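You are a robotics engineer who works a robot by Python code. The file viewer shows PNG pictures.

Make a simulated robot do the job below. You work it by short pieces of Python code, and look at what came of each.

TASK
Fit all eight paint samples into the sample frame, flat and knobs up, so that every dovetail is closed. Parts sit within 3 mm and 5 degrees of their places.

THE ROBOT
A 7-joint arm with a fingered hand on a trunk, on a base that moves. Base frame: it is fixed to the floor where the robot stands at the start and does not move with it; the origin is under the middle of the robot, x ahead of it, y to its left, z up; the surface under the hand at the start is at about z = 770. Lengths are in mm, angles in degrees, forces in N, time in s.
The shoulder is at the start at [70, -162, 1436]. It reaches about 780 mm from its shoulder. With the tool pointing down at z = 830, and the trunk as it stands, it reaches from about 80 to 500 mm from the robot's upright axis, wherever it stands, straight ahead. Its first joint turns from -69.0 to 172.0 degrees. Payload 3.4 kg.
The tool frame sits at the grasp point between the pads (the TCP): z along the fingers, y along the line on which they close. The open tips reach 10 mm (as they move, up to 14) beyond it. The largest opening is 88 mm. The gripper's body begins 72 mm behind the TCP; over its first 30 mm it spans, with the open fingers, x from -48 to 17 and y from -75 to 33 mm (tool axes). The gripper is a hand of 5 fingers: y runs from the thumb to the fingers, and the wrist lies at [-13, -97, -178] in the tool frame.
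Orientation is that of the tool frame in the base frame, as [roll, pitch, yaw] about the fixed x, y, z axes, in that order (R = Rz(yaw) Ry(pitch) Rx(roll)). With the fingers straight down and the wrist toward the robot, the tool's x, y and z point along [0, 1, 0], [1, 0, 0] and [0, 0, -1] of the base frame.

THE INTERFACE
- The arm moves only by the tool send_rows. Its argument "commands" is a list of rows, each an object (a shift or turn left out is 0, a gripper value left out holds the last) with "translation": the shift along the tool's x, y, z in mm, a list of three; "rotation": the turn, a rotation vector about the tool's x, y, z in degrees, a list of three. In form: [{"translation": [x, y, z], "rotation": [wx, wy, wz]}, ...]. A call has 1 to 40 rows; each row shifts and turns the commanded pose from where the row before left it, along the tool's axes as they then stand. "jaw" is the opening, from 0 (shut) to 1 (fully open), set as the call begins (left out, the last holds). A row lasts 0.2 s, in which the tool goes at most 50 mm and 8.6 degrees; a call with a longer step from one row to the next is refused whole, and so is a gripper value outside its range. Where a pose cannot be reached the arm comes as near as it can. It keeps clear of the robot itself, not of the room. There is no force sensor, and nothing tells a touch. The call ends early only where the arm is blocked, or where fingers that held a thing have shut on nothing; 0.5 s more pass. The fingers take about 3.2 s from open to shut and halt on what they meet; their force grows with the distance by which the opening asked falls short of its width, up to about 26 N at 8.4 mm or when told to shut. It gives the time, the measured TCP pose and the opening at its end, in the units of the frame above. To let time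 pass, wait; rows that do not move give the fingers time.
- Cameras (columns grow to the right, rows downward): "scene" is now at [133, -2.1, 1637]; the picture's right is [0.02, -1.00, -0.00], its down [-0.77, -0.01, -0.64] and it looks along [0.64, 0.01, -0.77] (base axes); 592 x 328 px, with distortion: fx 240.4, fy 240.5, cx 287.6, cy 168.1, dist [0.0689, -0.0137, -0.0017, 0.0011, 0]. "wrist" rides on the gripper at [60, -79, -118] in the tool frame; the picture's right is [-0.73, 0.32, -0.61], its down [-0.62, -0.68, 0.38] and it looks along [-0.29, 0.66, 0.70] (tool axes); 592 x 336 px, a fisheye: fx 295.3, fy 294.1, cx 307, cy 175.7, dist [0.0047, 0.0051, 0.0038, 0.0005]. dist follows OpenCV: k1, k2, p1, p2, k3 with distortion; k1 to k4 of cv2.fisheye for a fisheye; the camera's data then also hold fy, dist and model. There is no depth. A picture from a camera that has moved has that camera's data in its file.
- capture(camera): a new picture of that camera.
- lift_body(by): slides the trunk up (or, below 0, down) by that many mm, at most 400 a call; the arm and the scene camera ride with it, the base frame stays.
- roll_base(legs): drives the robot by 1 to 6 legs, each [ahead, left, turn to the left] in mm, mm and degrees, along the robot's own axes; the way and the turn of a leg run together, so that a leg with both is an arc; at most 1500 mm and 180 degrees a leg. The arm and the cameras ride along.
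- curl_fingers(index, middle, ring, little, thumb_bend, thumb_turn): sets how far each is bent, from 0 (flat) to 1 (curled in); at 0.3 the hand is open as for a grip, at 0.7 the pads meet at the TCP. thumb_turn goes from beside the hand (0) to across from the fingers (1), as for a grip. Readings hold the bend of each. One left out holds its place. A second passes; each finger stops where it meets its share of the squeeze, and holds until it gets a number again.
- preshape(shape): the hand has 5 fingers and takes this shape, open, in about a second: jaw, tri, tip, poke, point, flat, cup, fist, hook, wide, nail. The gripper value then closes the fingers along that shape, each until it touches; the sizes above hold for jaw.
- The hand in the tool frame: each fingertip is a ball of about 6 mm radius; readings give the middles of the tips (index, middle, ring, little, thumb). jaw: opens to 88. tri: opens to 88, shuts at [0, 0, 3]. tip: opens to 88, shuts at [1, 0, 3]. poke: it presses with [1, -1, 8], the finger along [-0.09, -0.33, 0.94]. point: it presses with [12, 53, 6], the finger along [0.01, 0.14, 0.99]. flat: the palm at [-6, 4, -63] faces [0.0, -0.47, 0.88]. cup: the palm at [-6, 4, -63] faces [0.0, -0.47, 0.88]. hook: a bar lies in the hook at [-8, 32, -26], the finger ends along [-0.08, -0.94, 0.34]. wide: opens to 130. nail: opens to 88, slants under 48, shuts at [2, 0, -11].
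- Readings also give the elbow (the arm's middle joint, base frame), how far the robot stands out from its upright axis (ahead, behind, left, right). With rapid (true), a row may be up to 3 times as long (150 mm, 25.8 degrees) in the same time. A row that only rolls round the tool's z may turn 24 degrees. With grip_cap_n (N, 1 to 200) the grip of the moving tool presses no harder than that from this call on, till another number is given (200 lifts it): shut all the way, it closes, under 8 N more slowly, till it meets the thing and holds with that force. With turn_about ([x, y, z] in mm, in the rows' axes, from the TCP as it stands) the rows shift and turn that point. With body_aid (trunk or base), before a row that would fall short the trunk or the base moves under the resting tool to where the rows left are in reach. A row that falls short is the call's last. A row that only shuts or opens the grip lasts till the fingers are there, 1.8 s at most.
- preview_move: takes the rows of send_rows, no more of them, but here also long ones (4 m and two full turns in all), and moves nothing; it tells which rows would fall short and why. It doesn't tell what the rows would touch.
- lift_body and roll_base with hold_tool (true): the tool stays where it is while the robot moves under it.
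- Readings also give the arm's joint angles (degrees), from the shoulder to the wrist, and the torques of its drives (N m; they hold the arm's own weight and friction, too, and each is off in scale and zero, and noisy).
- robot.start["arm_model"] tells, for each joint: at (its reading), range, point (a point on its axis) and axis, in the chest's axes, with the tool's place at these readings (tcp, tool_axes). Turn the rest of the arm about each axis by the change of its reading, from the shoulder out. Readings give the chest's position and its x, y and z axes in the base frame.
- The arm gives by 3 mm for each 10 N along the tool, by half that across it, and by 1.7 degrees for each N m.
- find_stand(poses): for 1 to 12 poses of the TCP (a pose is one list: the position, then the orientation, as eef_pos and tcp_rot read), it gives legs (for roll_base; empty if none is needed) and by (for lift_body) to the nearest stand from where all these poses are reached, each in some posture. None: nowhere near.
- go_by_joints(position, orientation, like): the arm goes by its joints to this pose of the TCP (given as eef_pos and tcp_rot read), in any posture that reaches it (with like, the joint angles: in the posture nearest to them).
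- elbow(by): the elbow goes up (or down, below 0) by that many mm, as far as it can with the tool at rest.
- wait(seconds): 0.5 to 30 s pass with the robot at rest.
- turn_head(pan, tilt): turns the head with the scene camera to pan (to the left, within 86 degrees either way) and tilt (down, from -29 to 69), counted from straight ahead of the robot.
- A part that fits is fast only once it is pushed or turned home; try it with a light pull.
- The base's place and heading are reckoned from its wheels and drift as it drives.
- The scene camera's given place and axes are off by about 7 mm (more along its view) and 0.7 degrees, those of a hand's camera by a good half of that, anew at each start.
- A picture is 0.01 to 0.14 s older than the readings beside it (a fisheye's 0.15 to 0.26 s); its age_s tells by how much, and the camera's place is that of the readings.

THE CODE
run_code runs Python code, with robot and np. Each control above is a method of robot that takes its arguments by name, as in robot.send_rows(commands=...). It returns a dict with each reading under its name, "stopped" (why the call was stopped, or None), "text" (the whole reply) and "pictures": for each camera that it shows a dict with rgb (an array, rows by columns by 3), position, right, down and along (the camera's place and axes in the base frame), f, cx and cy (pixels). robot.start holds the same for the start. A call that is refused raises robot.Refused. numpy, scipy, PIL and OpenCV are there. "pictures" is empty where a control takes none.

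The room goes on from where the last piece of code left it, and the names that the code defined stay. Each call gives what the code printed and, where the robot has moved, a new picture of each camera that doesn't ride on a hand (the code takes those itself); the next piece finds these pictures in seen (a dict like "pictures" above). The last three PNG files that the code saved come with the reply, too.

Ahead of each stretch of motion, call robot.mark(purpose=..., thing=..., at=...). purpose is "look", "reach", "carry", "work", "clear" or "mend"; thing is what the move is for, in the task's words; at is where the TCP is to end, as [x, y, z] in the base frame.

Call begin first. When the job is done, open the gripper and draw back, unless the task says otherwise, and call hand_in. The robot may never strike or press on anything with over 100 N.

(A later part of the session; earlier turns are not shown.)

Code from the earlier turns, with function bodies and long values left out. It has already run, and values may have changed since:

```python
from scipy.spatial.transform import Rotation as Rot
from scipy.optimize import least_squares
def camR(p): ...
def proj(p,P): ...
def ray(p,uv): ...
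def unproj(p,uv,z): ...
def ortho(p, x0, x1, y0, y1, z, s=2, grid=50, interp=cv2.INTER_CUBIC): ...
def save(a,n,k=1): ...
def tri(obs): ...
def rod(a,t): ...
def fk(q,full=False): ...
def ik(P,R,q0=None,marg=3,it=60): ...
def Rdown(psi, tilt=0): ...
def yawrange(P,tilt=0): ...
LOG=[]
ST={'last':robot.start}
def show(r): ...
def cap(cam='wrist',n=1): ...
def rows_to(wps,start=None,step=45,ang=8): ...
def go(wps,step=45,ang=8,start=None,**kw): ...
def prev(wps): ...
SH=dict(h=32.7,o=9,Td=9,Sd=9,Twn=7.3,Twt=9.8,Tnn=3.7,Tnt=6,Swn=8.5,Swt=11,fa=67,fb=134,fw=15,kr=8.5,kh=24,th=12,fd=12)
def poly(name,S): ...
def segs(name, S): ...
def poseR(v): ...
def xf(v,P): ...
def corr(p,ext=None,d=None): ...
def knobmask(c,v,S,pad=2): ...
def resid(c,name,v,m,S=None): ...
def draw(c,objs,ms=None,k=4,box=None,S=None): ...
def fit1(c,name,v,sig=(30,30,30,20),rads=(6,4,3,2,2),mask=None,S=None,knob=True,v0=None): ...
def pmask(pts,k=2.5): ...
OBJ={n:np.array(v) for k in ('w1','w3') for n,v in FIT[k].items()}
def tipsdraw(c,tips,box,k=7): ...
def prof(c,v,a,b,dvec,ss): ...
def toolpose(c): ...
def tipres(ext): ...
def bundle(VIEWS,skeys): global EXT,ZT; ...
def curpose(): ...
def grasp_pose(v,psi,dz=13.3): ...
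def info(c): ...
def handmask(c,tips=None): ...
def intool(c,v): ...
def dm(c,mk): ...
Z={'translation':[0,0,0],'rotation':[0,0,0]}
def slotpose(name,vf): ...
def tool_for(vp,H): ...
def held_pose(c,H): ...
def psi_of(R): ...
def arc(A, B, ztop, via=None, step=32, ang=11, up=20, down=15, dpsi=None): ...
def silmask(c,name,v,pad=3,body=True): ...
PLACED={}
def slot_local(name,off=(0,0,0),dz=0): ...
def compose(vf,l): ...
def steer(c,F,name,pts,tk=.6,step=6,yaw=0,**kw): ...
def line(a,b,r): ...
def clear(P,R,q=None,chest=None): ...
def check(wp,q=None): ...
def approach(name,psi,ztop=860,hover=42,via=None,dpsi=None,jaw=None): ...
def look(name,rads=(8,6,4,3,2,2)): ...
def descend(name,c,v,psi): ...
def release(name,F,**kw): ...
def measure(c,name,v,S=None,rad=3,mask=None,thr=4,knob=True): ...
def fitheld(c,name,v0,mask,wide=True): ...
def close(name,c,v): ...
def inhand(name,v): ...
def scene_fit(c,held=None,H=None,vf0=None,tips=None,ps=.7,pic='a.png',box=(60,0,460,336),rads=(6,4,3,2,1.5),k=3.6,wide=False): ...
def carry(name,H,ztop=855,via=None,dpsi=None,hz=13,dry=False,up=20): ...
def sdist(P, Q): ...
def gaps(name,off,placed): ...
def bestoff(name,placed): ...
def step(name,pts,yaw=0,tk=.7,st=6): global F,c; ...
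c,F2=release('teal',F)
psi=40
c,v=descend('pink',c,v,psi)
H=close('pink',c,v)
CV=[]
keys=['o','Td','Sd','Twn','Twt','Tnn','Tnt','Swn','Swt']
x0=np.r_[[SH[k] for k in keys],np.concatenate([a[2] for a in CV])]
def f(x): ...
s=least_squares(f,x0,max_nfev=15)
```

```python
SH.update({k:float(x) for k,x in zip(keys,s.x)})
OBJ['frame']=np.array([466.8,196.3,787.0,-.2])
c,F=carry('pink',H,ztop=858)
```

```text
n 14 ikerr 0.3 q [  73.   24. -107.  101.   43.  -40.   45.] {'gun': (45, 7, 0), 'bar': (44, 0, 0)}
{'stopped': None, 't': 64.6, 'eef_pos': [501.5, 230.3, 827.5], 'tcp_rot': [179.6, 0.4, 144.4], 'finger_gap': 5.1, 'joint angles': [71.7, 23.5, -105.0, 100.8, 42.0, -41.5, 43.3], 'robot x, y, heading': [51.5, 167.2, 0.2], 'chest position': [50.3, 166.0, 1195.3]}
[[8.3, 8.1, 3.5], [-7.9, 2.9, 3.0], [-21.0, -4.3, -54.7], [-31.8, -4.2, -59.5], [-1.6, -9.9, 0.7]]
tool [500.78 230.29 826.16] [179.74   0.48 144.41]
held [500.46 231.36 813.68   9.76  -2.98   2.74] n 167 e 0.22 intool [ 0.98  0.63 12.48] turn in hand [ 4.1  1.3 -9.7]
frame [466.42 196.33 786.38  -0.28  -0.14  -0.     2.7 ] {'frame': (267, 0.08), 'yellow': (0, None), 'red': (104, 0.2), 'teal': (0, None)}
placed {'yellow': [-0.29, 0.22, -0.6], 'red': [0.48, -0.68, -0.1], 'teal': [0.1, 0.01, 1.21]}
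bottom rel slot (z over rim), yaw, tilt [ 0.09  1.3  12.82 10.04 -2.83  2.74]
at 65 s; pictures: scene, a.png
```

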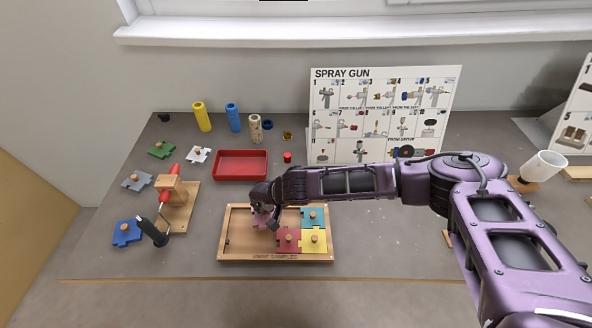

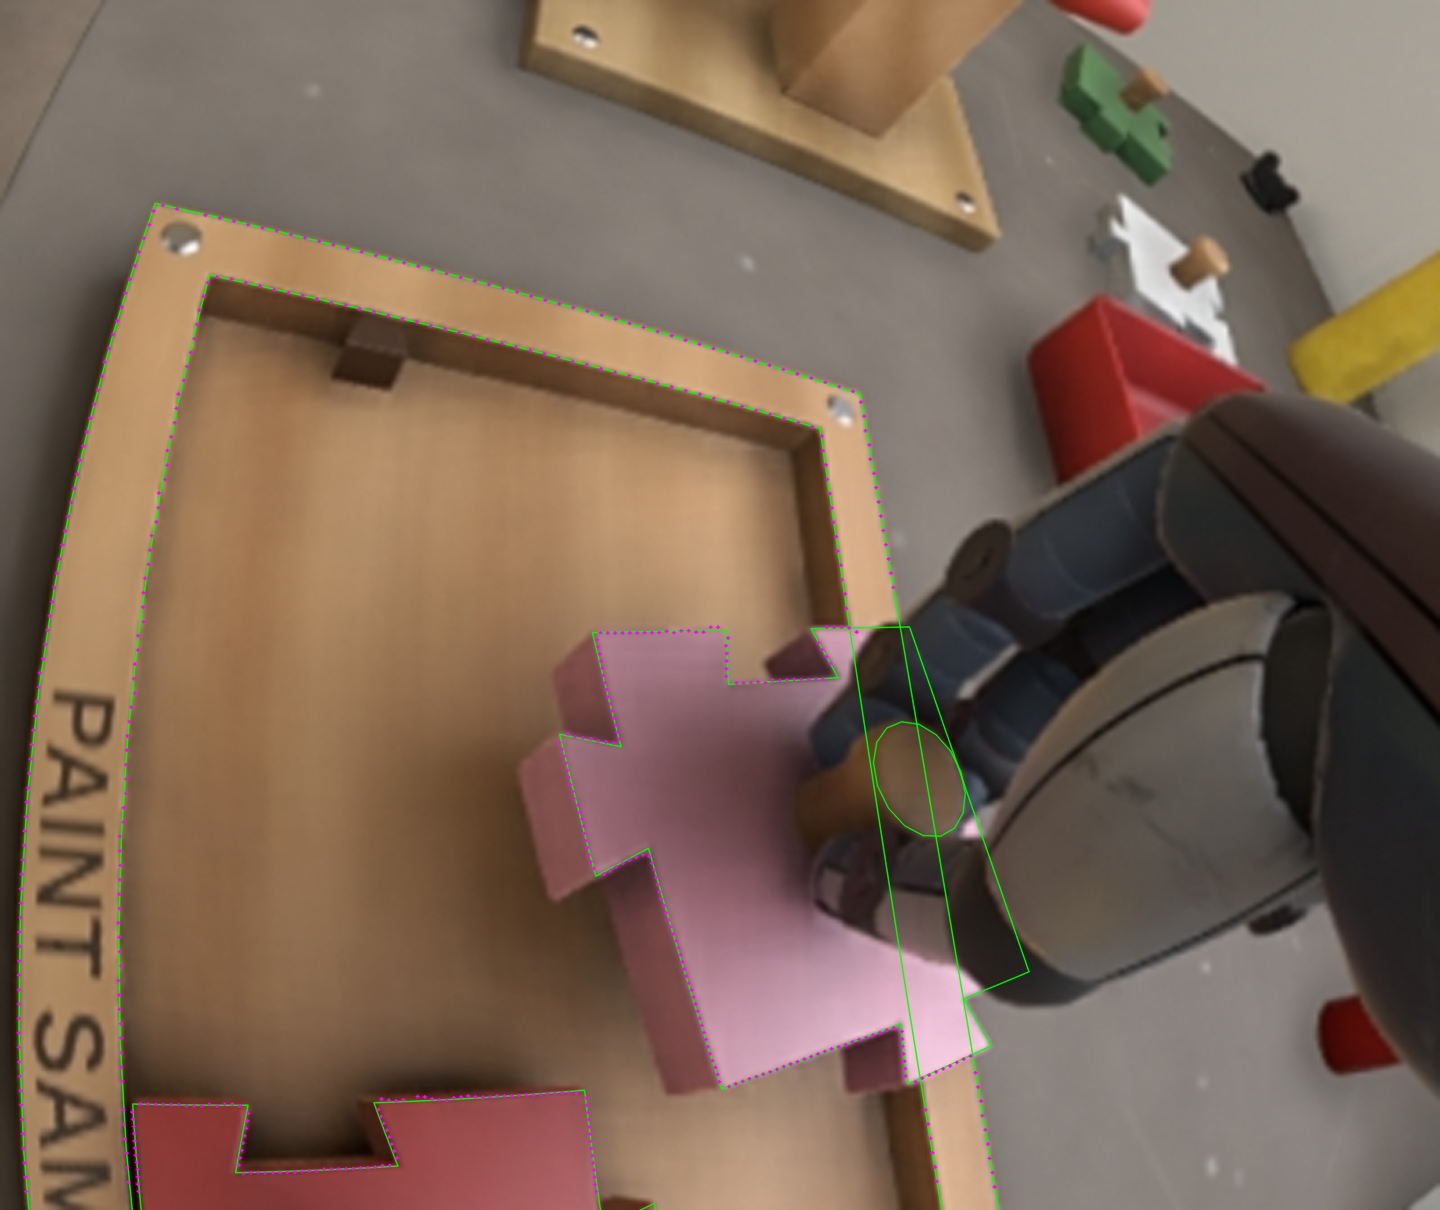

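```python
PLACED['red']=np.array([.2,-.6,0])
step('pink',[(-.8,.8,5.5)],0,tk=1,st=4);print(ST['last']['fingertips'])
```

```text
{'stopped': None, 't': 65.7, 'eef_pos': [496.8, 227.5, 822.1], 'tcp_rot': [176.0, 0.8, 134.0], 'finger_gap': 5.5, 'joint angles': [64.0, 25.0, -99.5, 105.0, 26.4, -50.3, 56.9], 'robot x, y, heading': [51.5, 167.2, 0.2], 'chest position': [50.3, 166.0, 1195.3]}
held [499.1  229.8  809.39  -8.65  -0.1   -0.28] n 168 e 0.16 intool [ 0.64  0.65 12.57] turn in hand [-0.4 -0.8  7.9]
frame [466.6  196.2  787.7   -0.22  -0.16  -0.07   2.7 ] {'frame': (278, 0.07), 'yellow': (0, None), 'red': (41, 0.1), 'teal': (0, None)}
placed {'yellow': [-0.29, 0.22, -0.6], 'red': [0.29, -0.69, -0.23], 'teal': [0.1, 0.01, 1.21]}
bottom rel slot (z over rim), yaw, tilt [-0.65  0.57  7.14 -8.43  0.06 -0.21]
play now -2.95
[[5.5, 8.7, 4.3], [-7.8, 2.1, 3.1], [-21.0, -4.3, -54.7], [-31.8, -4.2, -59.5], [-1.3, -11.0, 1.7]]
at 66 s; pictures: scene, a.png
```

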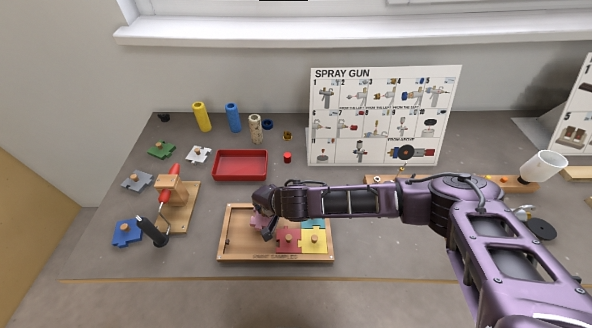

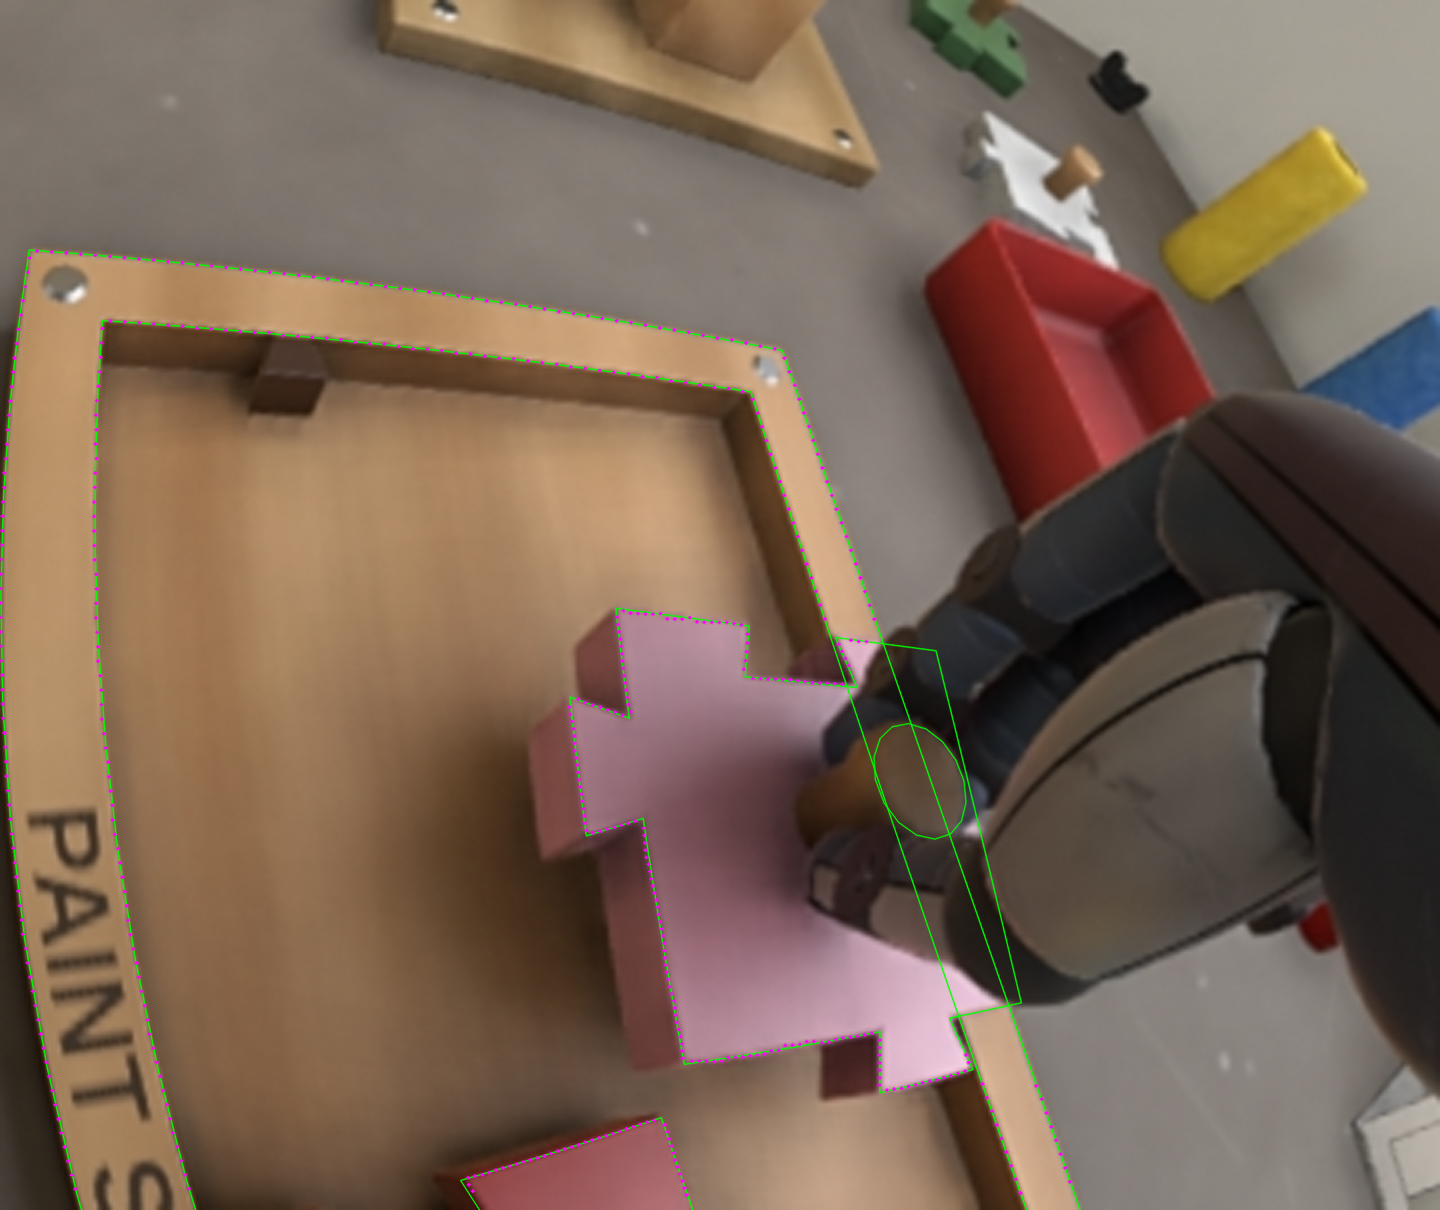

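```python
c=cap('wrist',4);F=scene_fit(c,'pink',F['H'],F['vf'],box=(160,110,420,336),k=5)
print(robot.capture(camera='wrist')['text'])
```

```text
held [499.1  229.8  809.4   -8.64  -0.08  -0.31] n 168 e 0.15 intool [ 0.64  0.66 12.56] turn in hand [-0. -0. -0.]
frame [466.6  196.2  787.71  -0.22  -0.16  -0.06   2.7 ] {'frame': (278, 0.07), 'yellow': (0, None), 'red': (41, 0.09), 'teal': (0, None)}
placed {'yellow': [-0.29, 0.22, -0.6], 'red': [0.28, -0.68, -0.22], 'teal': [0.1, 0.01, 1.21]}
bottom rel slot (z over rim), yaw, tilt [-0.63  0.59  7.15 -8.42  0.08 -0.25]
taken
at 66 s; pictures: a.png
```

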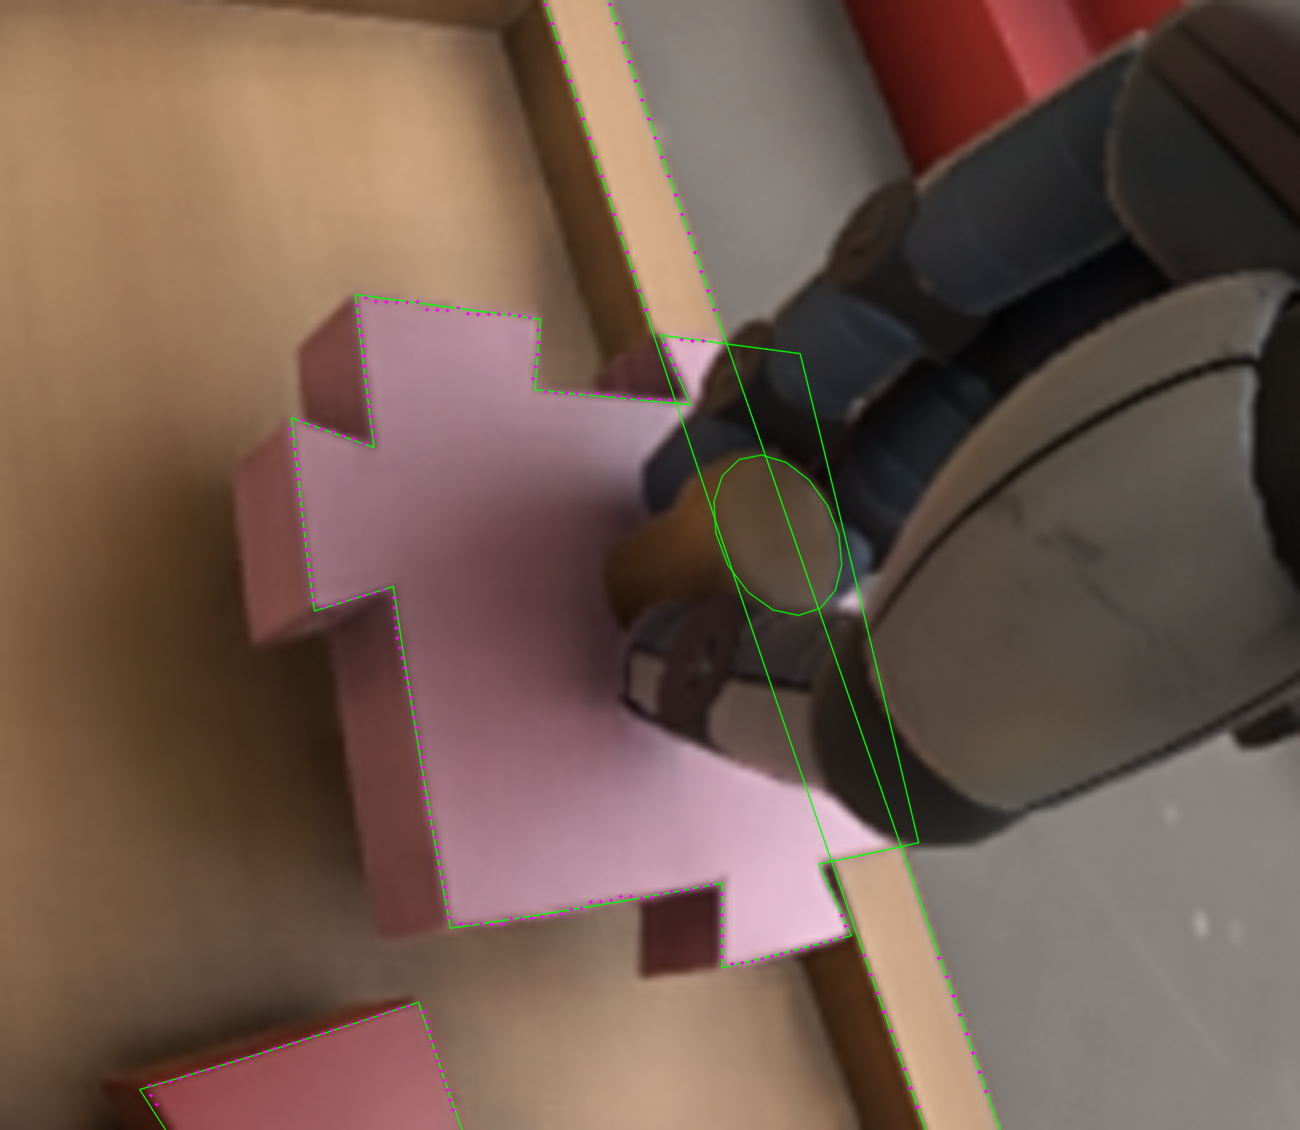

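```python
step('pink',[(-1,1,3.5)],0,tk=0,st=2);print(ST['last']['fingertips'])
```

```text
{'stopped': None, 't': 67.3, 'eef_pos': [495.8, 229.1, 817.7], 'tcp_rot': [175.9, 0.7, 142.7], 'finger_gap': 4.5, 'joint angles': [66.8, 25.5, -102.9, 102.4, 32.4, -41.0, 47.8], 'robot x, y, heading': [51.5, 167.1, 0.2], 'chest position': [50.3, 165.9, 1195.3]}
held [498.42 230.11 802.61  -0.81  -0.2    0.88] n 54 e 0.56 intool [ 0.64  1.49 13.82] turn in hand [0.9 0.6 1. ]
frame [466.77 195.59 787.15  -0.36  -0.15  -0.04   2.67] {'frame': (277, 0.07), 'yellow': (0, None), 'red': (104, 0.31), 'teal': (0, None)}
placed {'yellow': [-0.29, 0.22, -0.6], 'red': [0.9, -0.64, 0.09], 'teal': [0.1, 0.01, 1.21]}
bottom rel slot (z over rim), yaw, tilt [-1.89  1.56  0.92 -0.45 -0.06  0.91]
play now 2.46
[[7.3, 7.7, 3.7], [-6.8, 4.5, 3.4], [-21.6, -2.6, -55.1], [-31.8, -4.2, -59.5], [-4.2, -12.0, 1.8]]
at 67 s; pictures: scene, a.png
```

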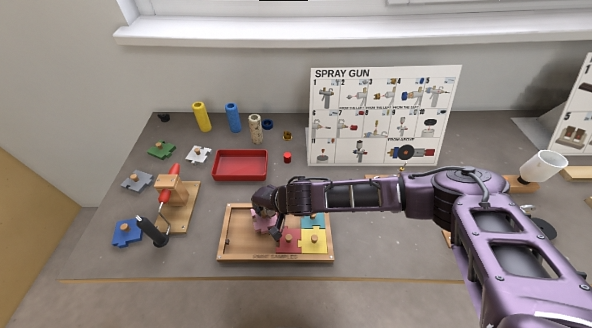

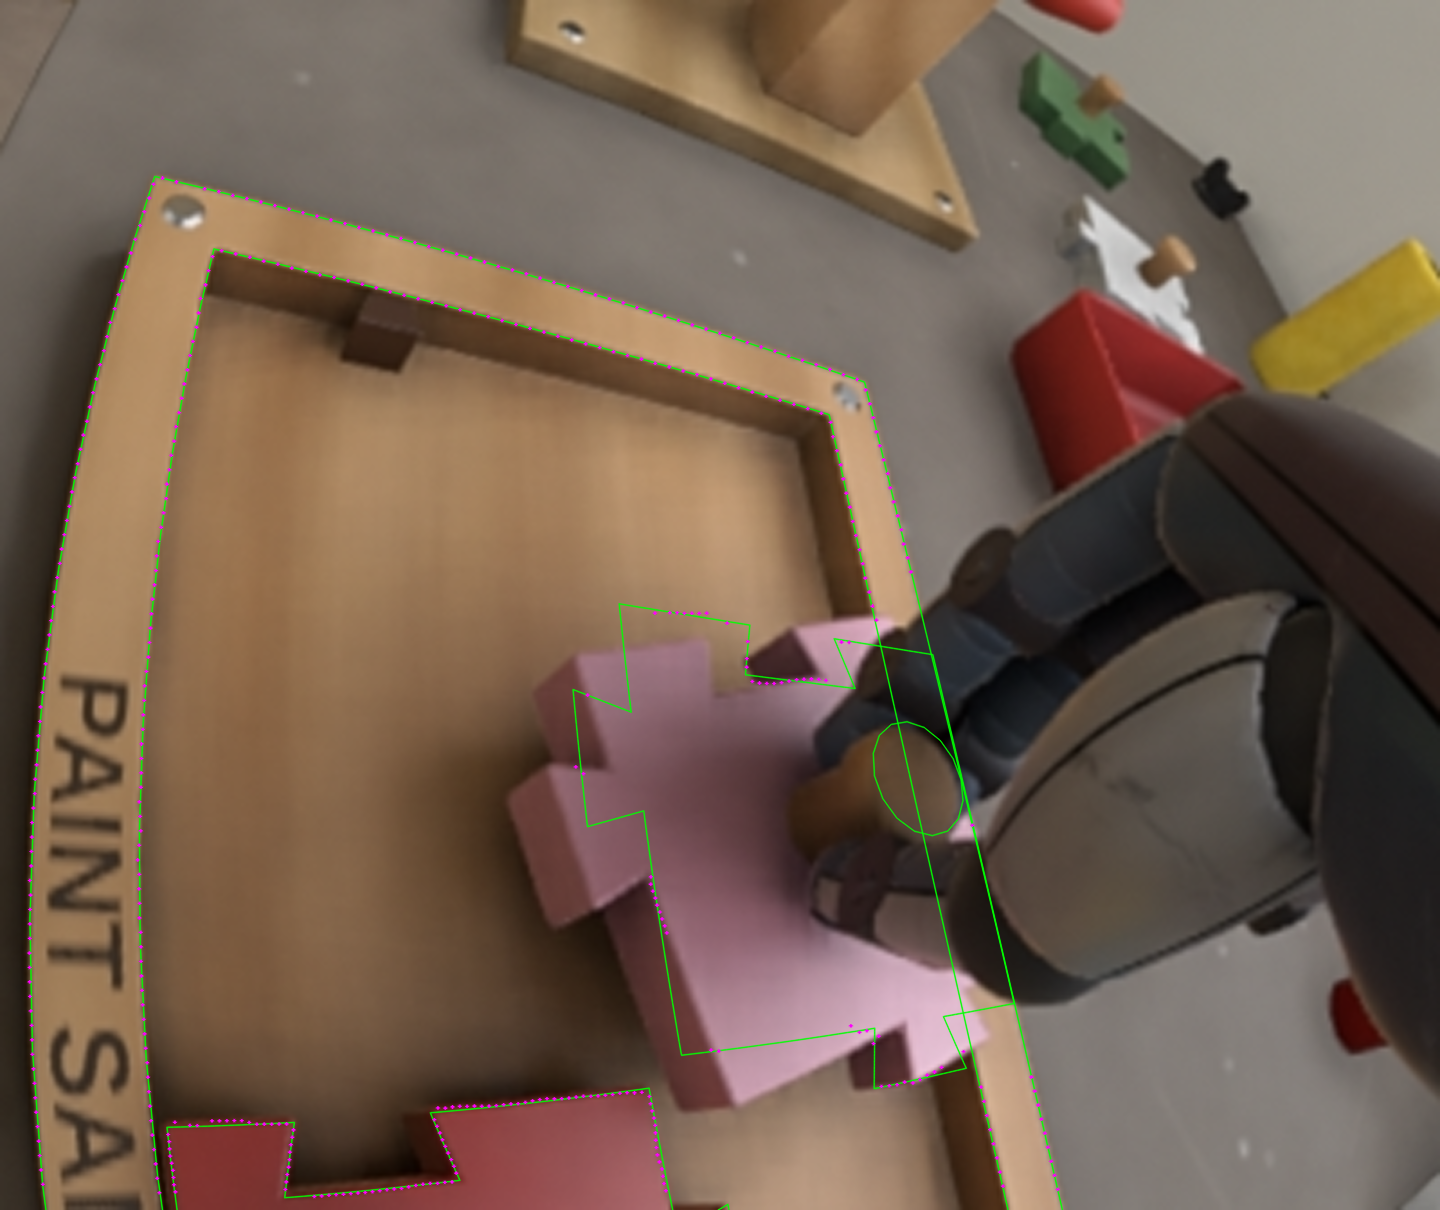

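```python
Hg=(F['H'][0]-[0,1,1],Rot.from_euler('z',-14,degrees=True).as_matrix()@F['H'][1])
F=scene_fit(c,'pink',Hg,F['vf'],wide=True,pic='b.png')
robot.mark(purpose='mend',thing='pink paint sample',at=[487,240,803])
steer(c,F,'pink',[(-10,11,5),(-10,11,-11.5)],tk=0,step=8,yaw=F['err'][3]-6)
c=cap('wrist',4);print(ST['last']['fingertips'])
F=scene_fit(c,'pink',F['H'],F['vf'],wide=True)
```

```text
held [496.67 229.04 803.19  13.14   0.9    0.24] n 175 e 0.23 intool [ 1.37 -0.38 13.09] turn in hand [-1.5  1.3  0.1]
frame [466.77 195.61 787.15  -0.36  -0.15  -0.04   2.67] {'frame': (276, 0.07), 'yellow': (0, None), 'red': (104, 0.31), 'teal': (0, None)}
placed {'yellow': [-0.29, 0.22, -0.6], 'red': [0.9, -0.65, 0.09], 'teal': [0.1, 0.01, 1.21]}
bottom rel slot (z over rim), yaw, tilt [-3.47  0.75  1.51 13.51  1.05  0.27]
{'stopped': None, 't': 68.9, 'eef_pos': [489.6, 239.5, 806.5], 'tcp_rot': [176.3, 0.8, 136.6], 'finger_gap': 3.7, 'joint angles': [62.6, 23.2, -100.7, 102.4, 25.7, -47.7, 55.3], 'robot x, y, heading': [51.5, 167.1, 0.2], 'chest position': [50.2, 166.0, 1195.2]}
[[9.1, 8.0, 5.1], [-8.0, 1.8, 2.6], [-21.6, -2.6, -55.1], [-31.8, -4.2, -59.5], [-1.9, -10.3, 1.9]]
held [489.89 239.97 790.47   8.52   0.17  -0.48] n 173 e 0.19 intool [ 1.83  0.11 12.95] turn in hand [-0.3 -0.9 -1.5]
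frame [466.48 195.63 786.5   -0.34  -0.14   0.02   2.71] {'frame': (275, 0.08), 'yellow': (0, None), 'red': (20, 0.05), 'teal': (0, None)}
placed {'yellow': [-0.29, 0.22, -0.6], 'red': [0.63, -0.55, -0.47], 'teal': [0.1, 0.01, 1.21]}
bottom rel slot (z over rim), yaw, tilt [ -9.83  11.45 -10.51   8.86   0.31  -0.49]
at 69 s; pictures: scene, b.png, a.png
```

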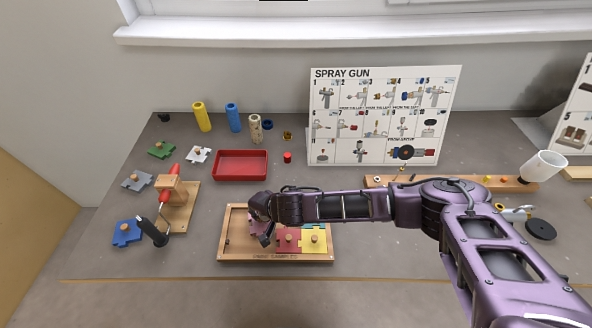

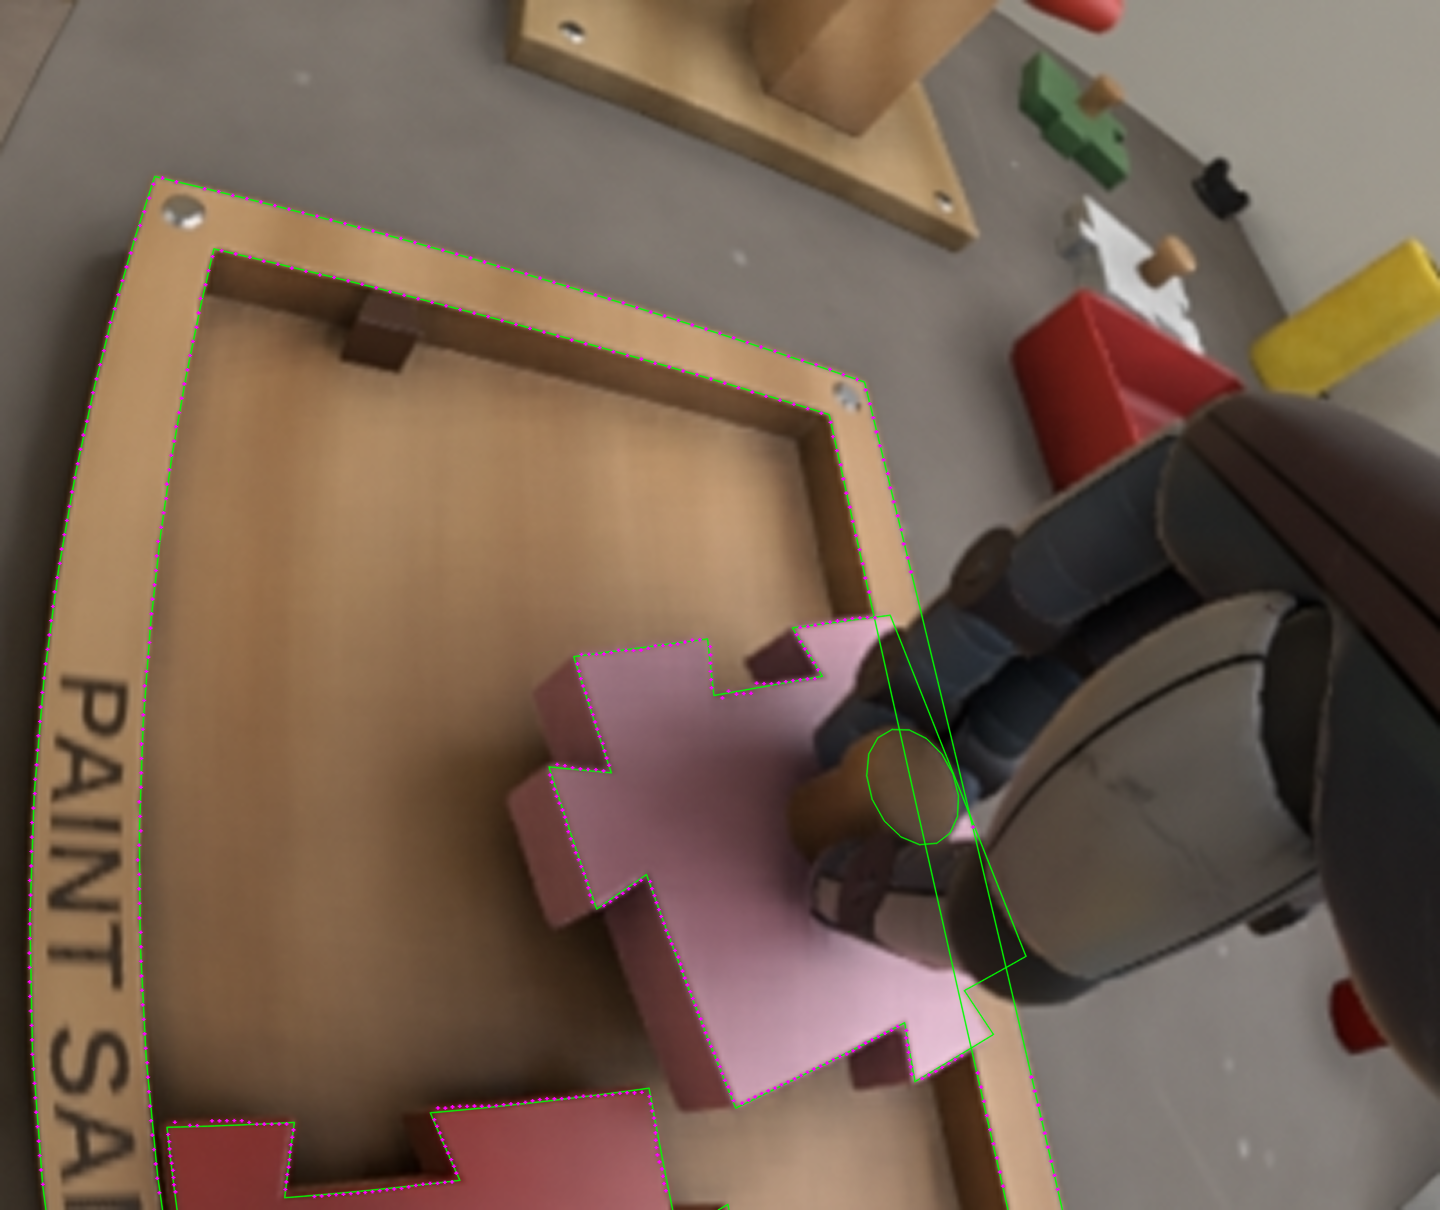

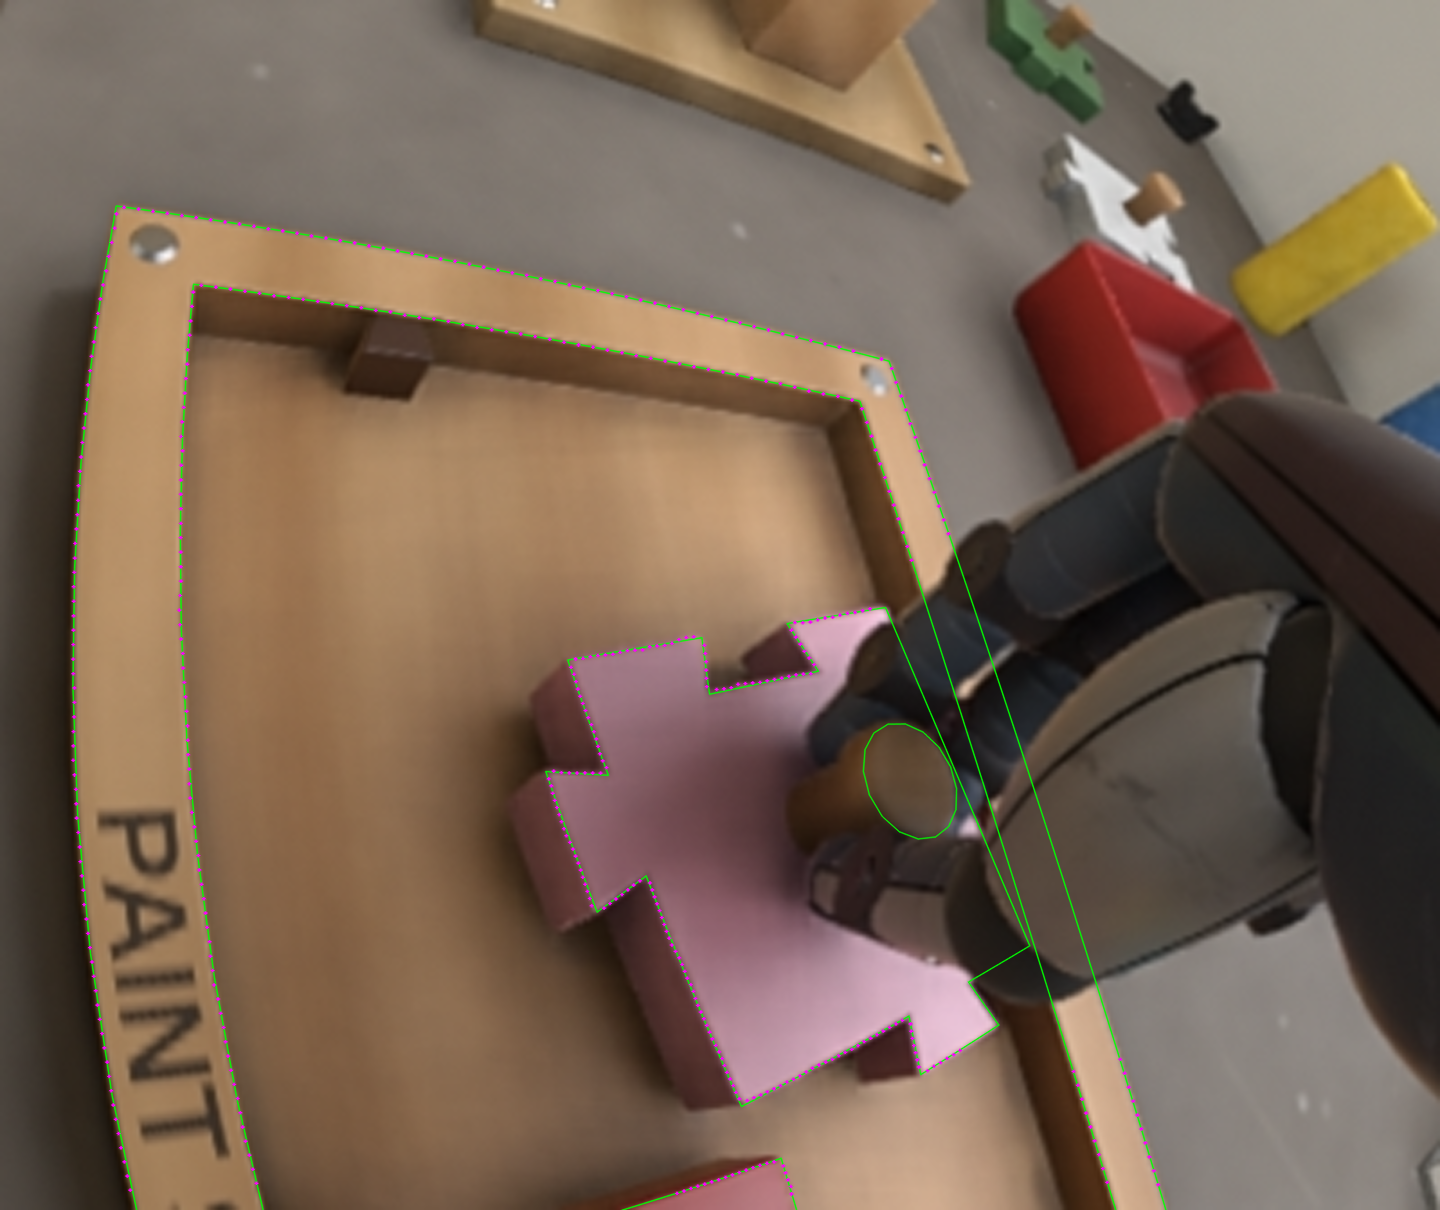

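```python
P,R=toolpose(c)
go([(P-[0,0,1.3],R)],start=(P,R))
r=robot.send_rows(commands=[Z],jaw=0.28);show(r);print(r['fingertips'])
OBJ['pink']=F['vh'][:4]-[0,0,1.3,0]
c=cap('wrist',4);mk=handmask(c)
vv,m,e=fitheld(c,'pink',np.r_[OBJ['pink'],0,0],mk);print(vv.round(2),len(m),e,intool(c,vv)[0].round(2))
save(draw(corr(c),{'pink':vv},[m],k=5,box=(160,110,420,336)),'a.png')
```

```text
{'stopped': None, 't': 69.6, 'eef_pos': [490.2, 239.3, 802.4], 'tcp_rot': [176.3, 0.8, 136.6], 'finger_gap': 4.0, 'joint angles': [62.3, 23.1, -100.7, 102.2, 25.4, -47.7, 55.3], 'robot x, y, heading': [51.5, 167.1, 0.2], 'chest position': [50.2, 166.0, 1195.3]}
{'stopped': None, 't': 71.0, 'eef_pos': [488.8, 239.8, 804.2], 'tcp_rot': [176.3, 0.8, 136.6], 'finger_gap': 27.5, 'joint angles': [62.4, 23.1, -100.7, 102.3, 25.6, -47.8, 55.3], 'robot x, y, heading': [51.5, 167.2, 0.2], 'chest position': [50.0, 166.1, 1195.4]}
[[8.2, 17.9, 4.4], [-6.7, 19.6, 3.8], [-20.2, -6.3, -47.2], [-30.3, -6.1, -53.5], [0.1, -22.7, 2.0]]
[487.39 241.37 789.75   5.5    0.05  -0.19] 166 0.1718635478377264 [ 3.48  0.08 13.71]
at 71 s; pictures: scene, a.png
```

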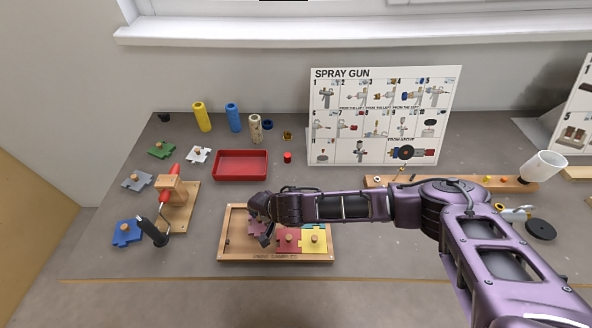

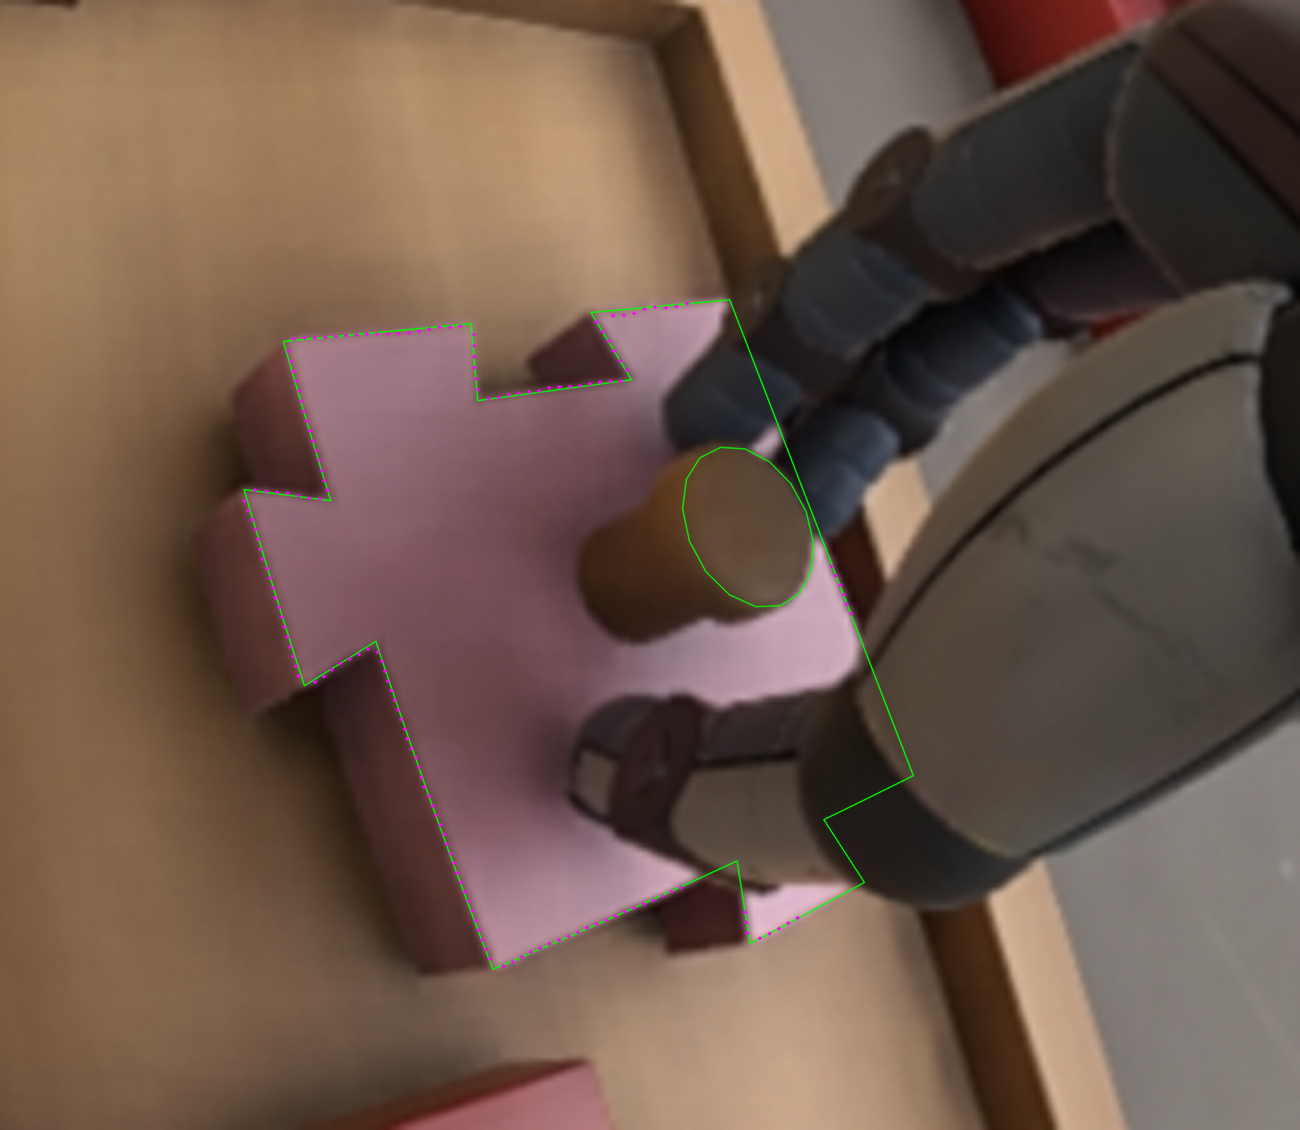

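```python
KT=np.array([-.8,1.3,13.0])
def grasp_pose(v,psi,dz=13.0):
    R=Rdown(psi);return np.array(v[:3])-R@[KT[0],KT[1],dz],R
G=grasp_pose(vv,50);go([G],start=toolpose(c))
OBJ['pink']=vv[:4].copy()
c,v=look('pink',rads=(4,3,2,2))
def close(name,c,v,jaw=.065):
    d=intool(c,v)[0]-KT
    assert np.linalg.norm(d)<6,d
    rows=[{'translation':[float(x) for x in d*.85],'rotation':[0,0,0]}]+[Z]*5 if np.linalg.norm(d)>1.3 else [Z]
    r=robot.send_rows(commands=rows,jaw=jaw,grip_cap_n=12);show(r);print(r['fingertips'])
    return inhand(name,v)
H=close('pink',c,v)
```

```text
{'stopped': None, 't': 71.7, 'eef_pos': [487.1, 241.3, 803.4], 'tcp_rot': [179.5, 0.2, 139.8], 'finger_gap': 26.8, 'joint angles': [65.4, 21.6, -102.8, 100.3, 33.0, -46.0, 50.6], 'robot x, y, heading': [51.5, 167.1, 0.2], 'chest position': [50.2, 166.0, 1195.3]}
tool [487.34 241.55 802.63] [179.57   0.21 139.76]
pink [487.24 242.43 789.58   5.66] 157 0.21 intool [ 0.7   0.51 13.05]
{'gun': (162, 7), 'needle': (242, 7), 'bar': (271, 1), 'poster': (218, 1), 'redcap': (168, 1)}
{'stopped': None, 't': 73.5, 'eef_pos': [485.4, 242.6, 802.0], 'tcp_rot': [179.4, 0.2, 139.8], 'finger_gap': 9.2, 'joint angles': [65.1, 21.5, -102.7, 100.5, 32.4, -46.2, 51.0], 'robot x, y, heading': [51.5, 167.2, 0.2], 'chest position': [50.2, 166.0, 1195.3]}
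[[7.9, 10.4, 3.2], [-8.1, 10.1, 3.4], [-20.2, -5.8, -51.7], [-30.3, -7.0, -57.0], [-0.2, -8.2, 1.5]]
[489.09 244.91 791.24   5.89   0.04  -0.17] 159 0.21312245643243724 [-0.82  3.82 12.02]
at 73 s; pictures: scene, a.png
```

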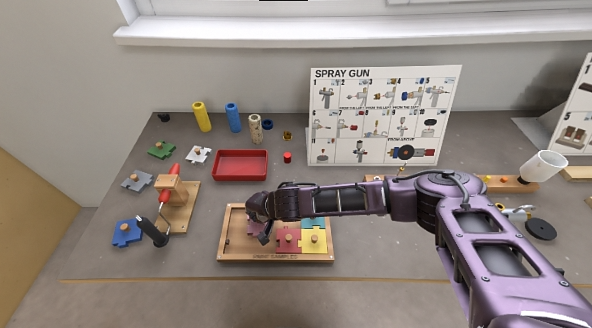

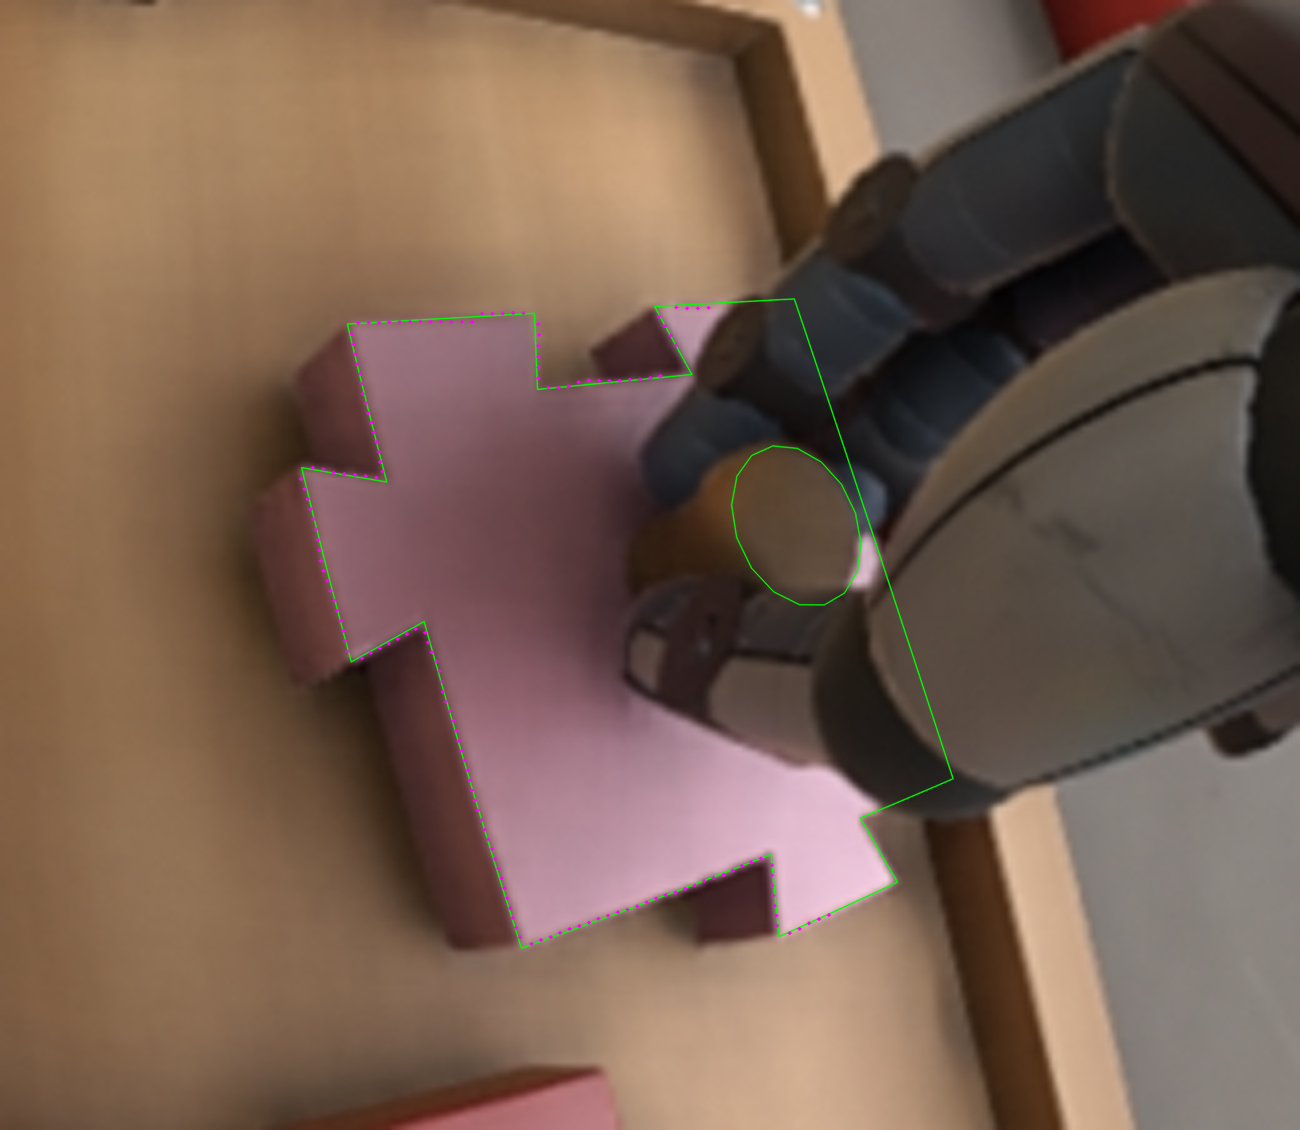

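```python
c=LOG[-1];F=scene_fit(c,'pink',H,F['vf'],pic=None)
robot.mark(purpose='carry',thing='pink paint sample',at=[497,227,803])
step('pink',[(-4,5,-10),(-.5,.3,-10.5)],0,tk=0,st=5);print(ST['last']['fingertips'])
```

```text
held [489.1  244.91 791.24   5.89   0.05  -0.21] n 159 e 0.21 intool [-0.82  3.83 12.01] turn in hand [-0. -0.  0.]
frame [466.19 196.38 788.6   -0.39  -0.12  -0.13   2.71] {'frame': (274, 0.07), 'yellow': (0, None), 'red': (17, 0.07), 'teal': (0, None)}
placed {'yellow': [-0.29, 0.22, -0.6], 'red': [0.63, -0.65, -0.44], 'teal': [0.1, 0.01, 1.21]}
bottom rel slot (z over rim), yaw, tilt [-10.5   15.62 -11.91   6.28   0.17  -0.08]
{'stopped': None, 't': 74.8, 'eef_pos': [495.0, 228.6, 803.6], 'tcp_rot': [179.6, -0.4, 134.0], 'finger_gap': 8.9, 'joint angles': [63.8, 23.3, -100.7, 101.1, 30.8, -49.0, 54.6], 'robot x, y, heading': [51.5, 167.1, 0.2], 'chest position': [50.2, 166.0, 1195.3]}
held [498.63 229.6  789.85   4.6    0.6    0.64] n 163 e 0.14 intool [-1.18  3.78 12.34] turn in hand [-0.1  0.6 -4.4]
frame [466.87 195.86 786.73  -0.24  -0.17  -0.12   2.69] {'frame': (295, 0.07), 'yellow': (0, None), 'red': (43, 0.09), 'teal': (0, None)}
placed {'yellow': [-0.29, 0.22, -0.6], 'red': [0.73, -0.66, -0.22], 'teal': [0.1, 0.01, 1.21]}
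bottom rel slot (z over rim), yaw, tilt [ -1.68   0.96 -11.44   4.84   0.77   0.75]
play now -0.12
[[7.3, 10.2, 3.1], [-8.1, 10.1, 3.4], [-21.1, -3.8, -54.9], [-31.3, -4.7, -59.1], [-1.0, -7.7, 2.1]]
at 75 s; pictures: scene, a.png
```

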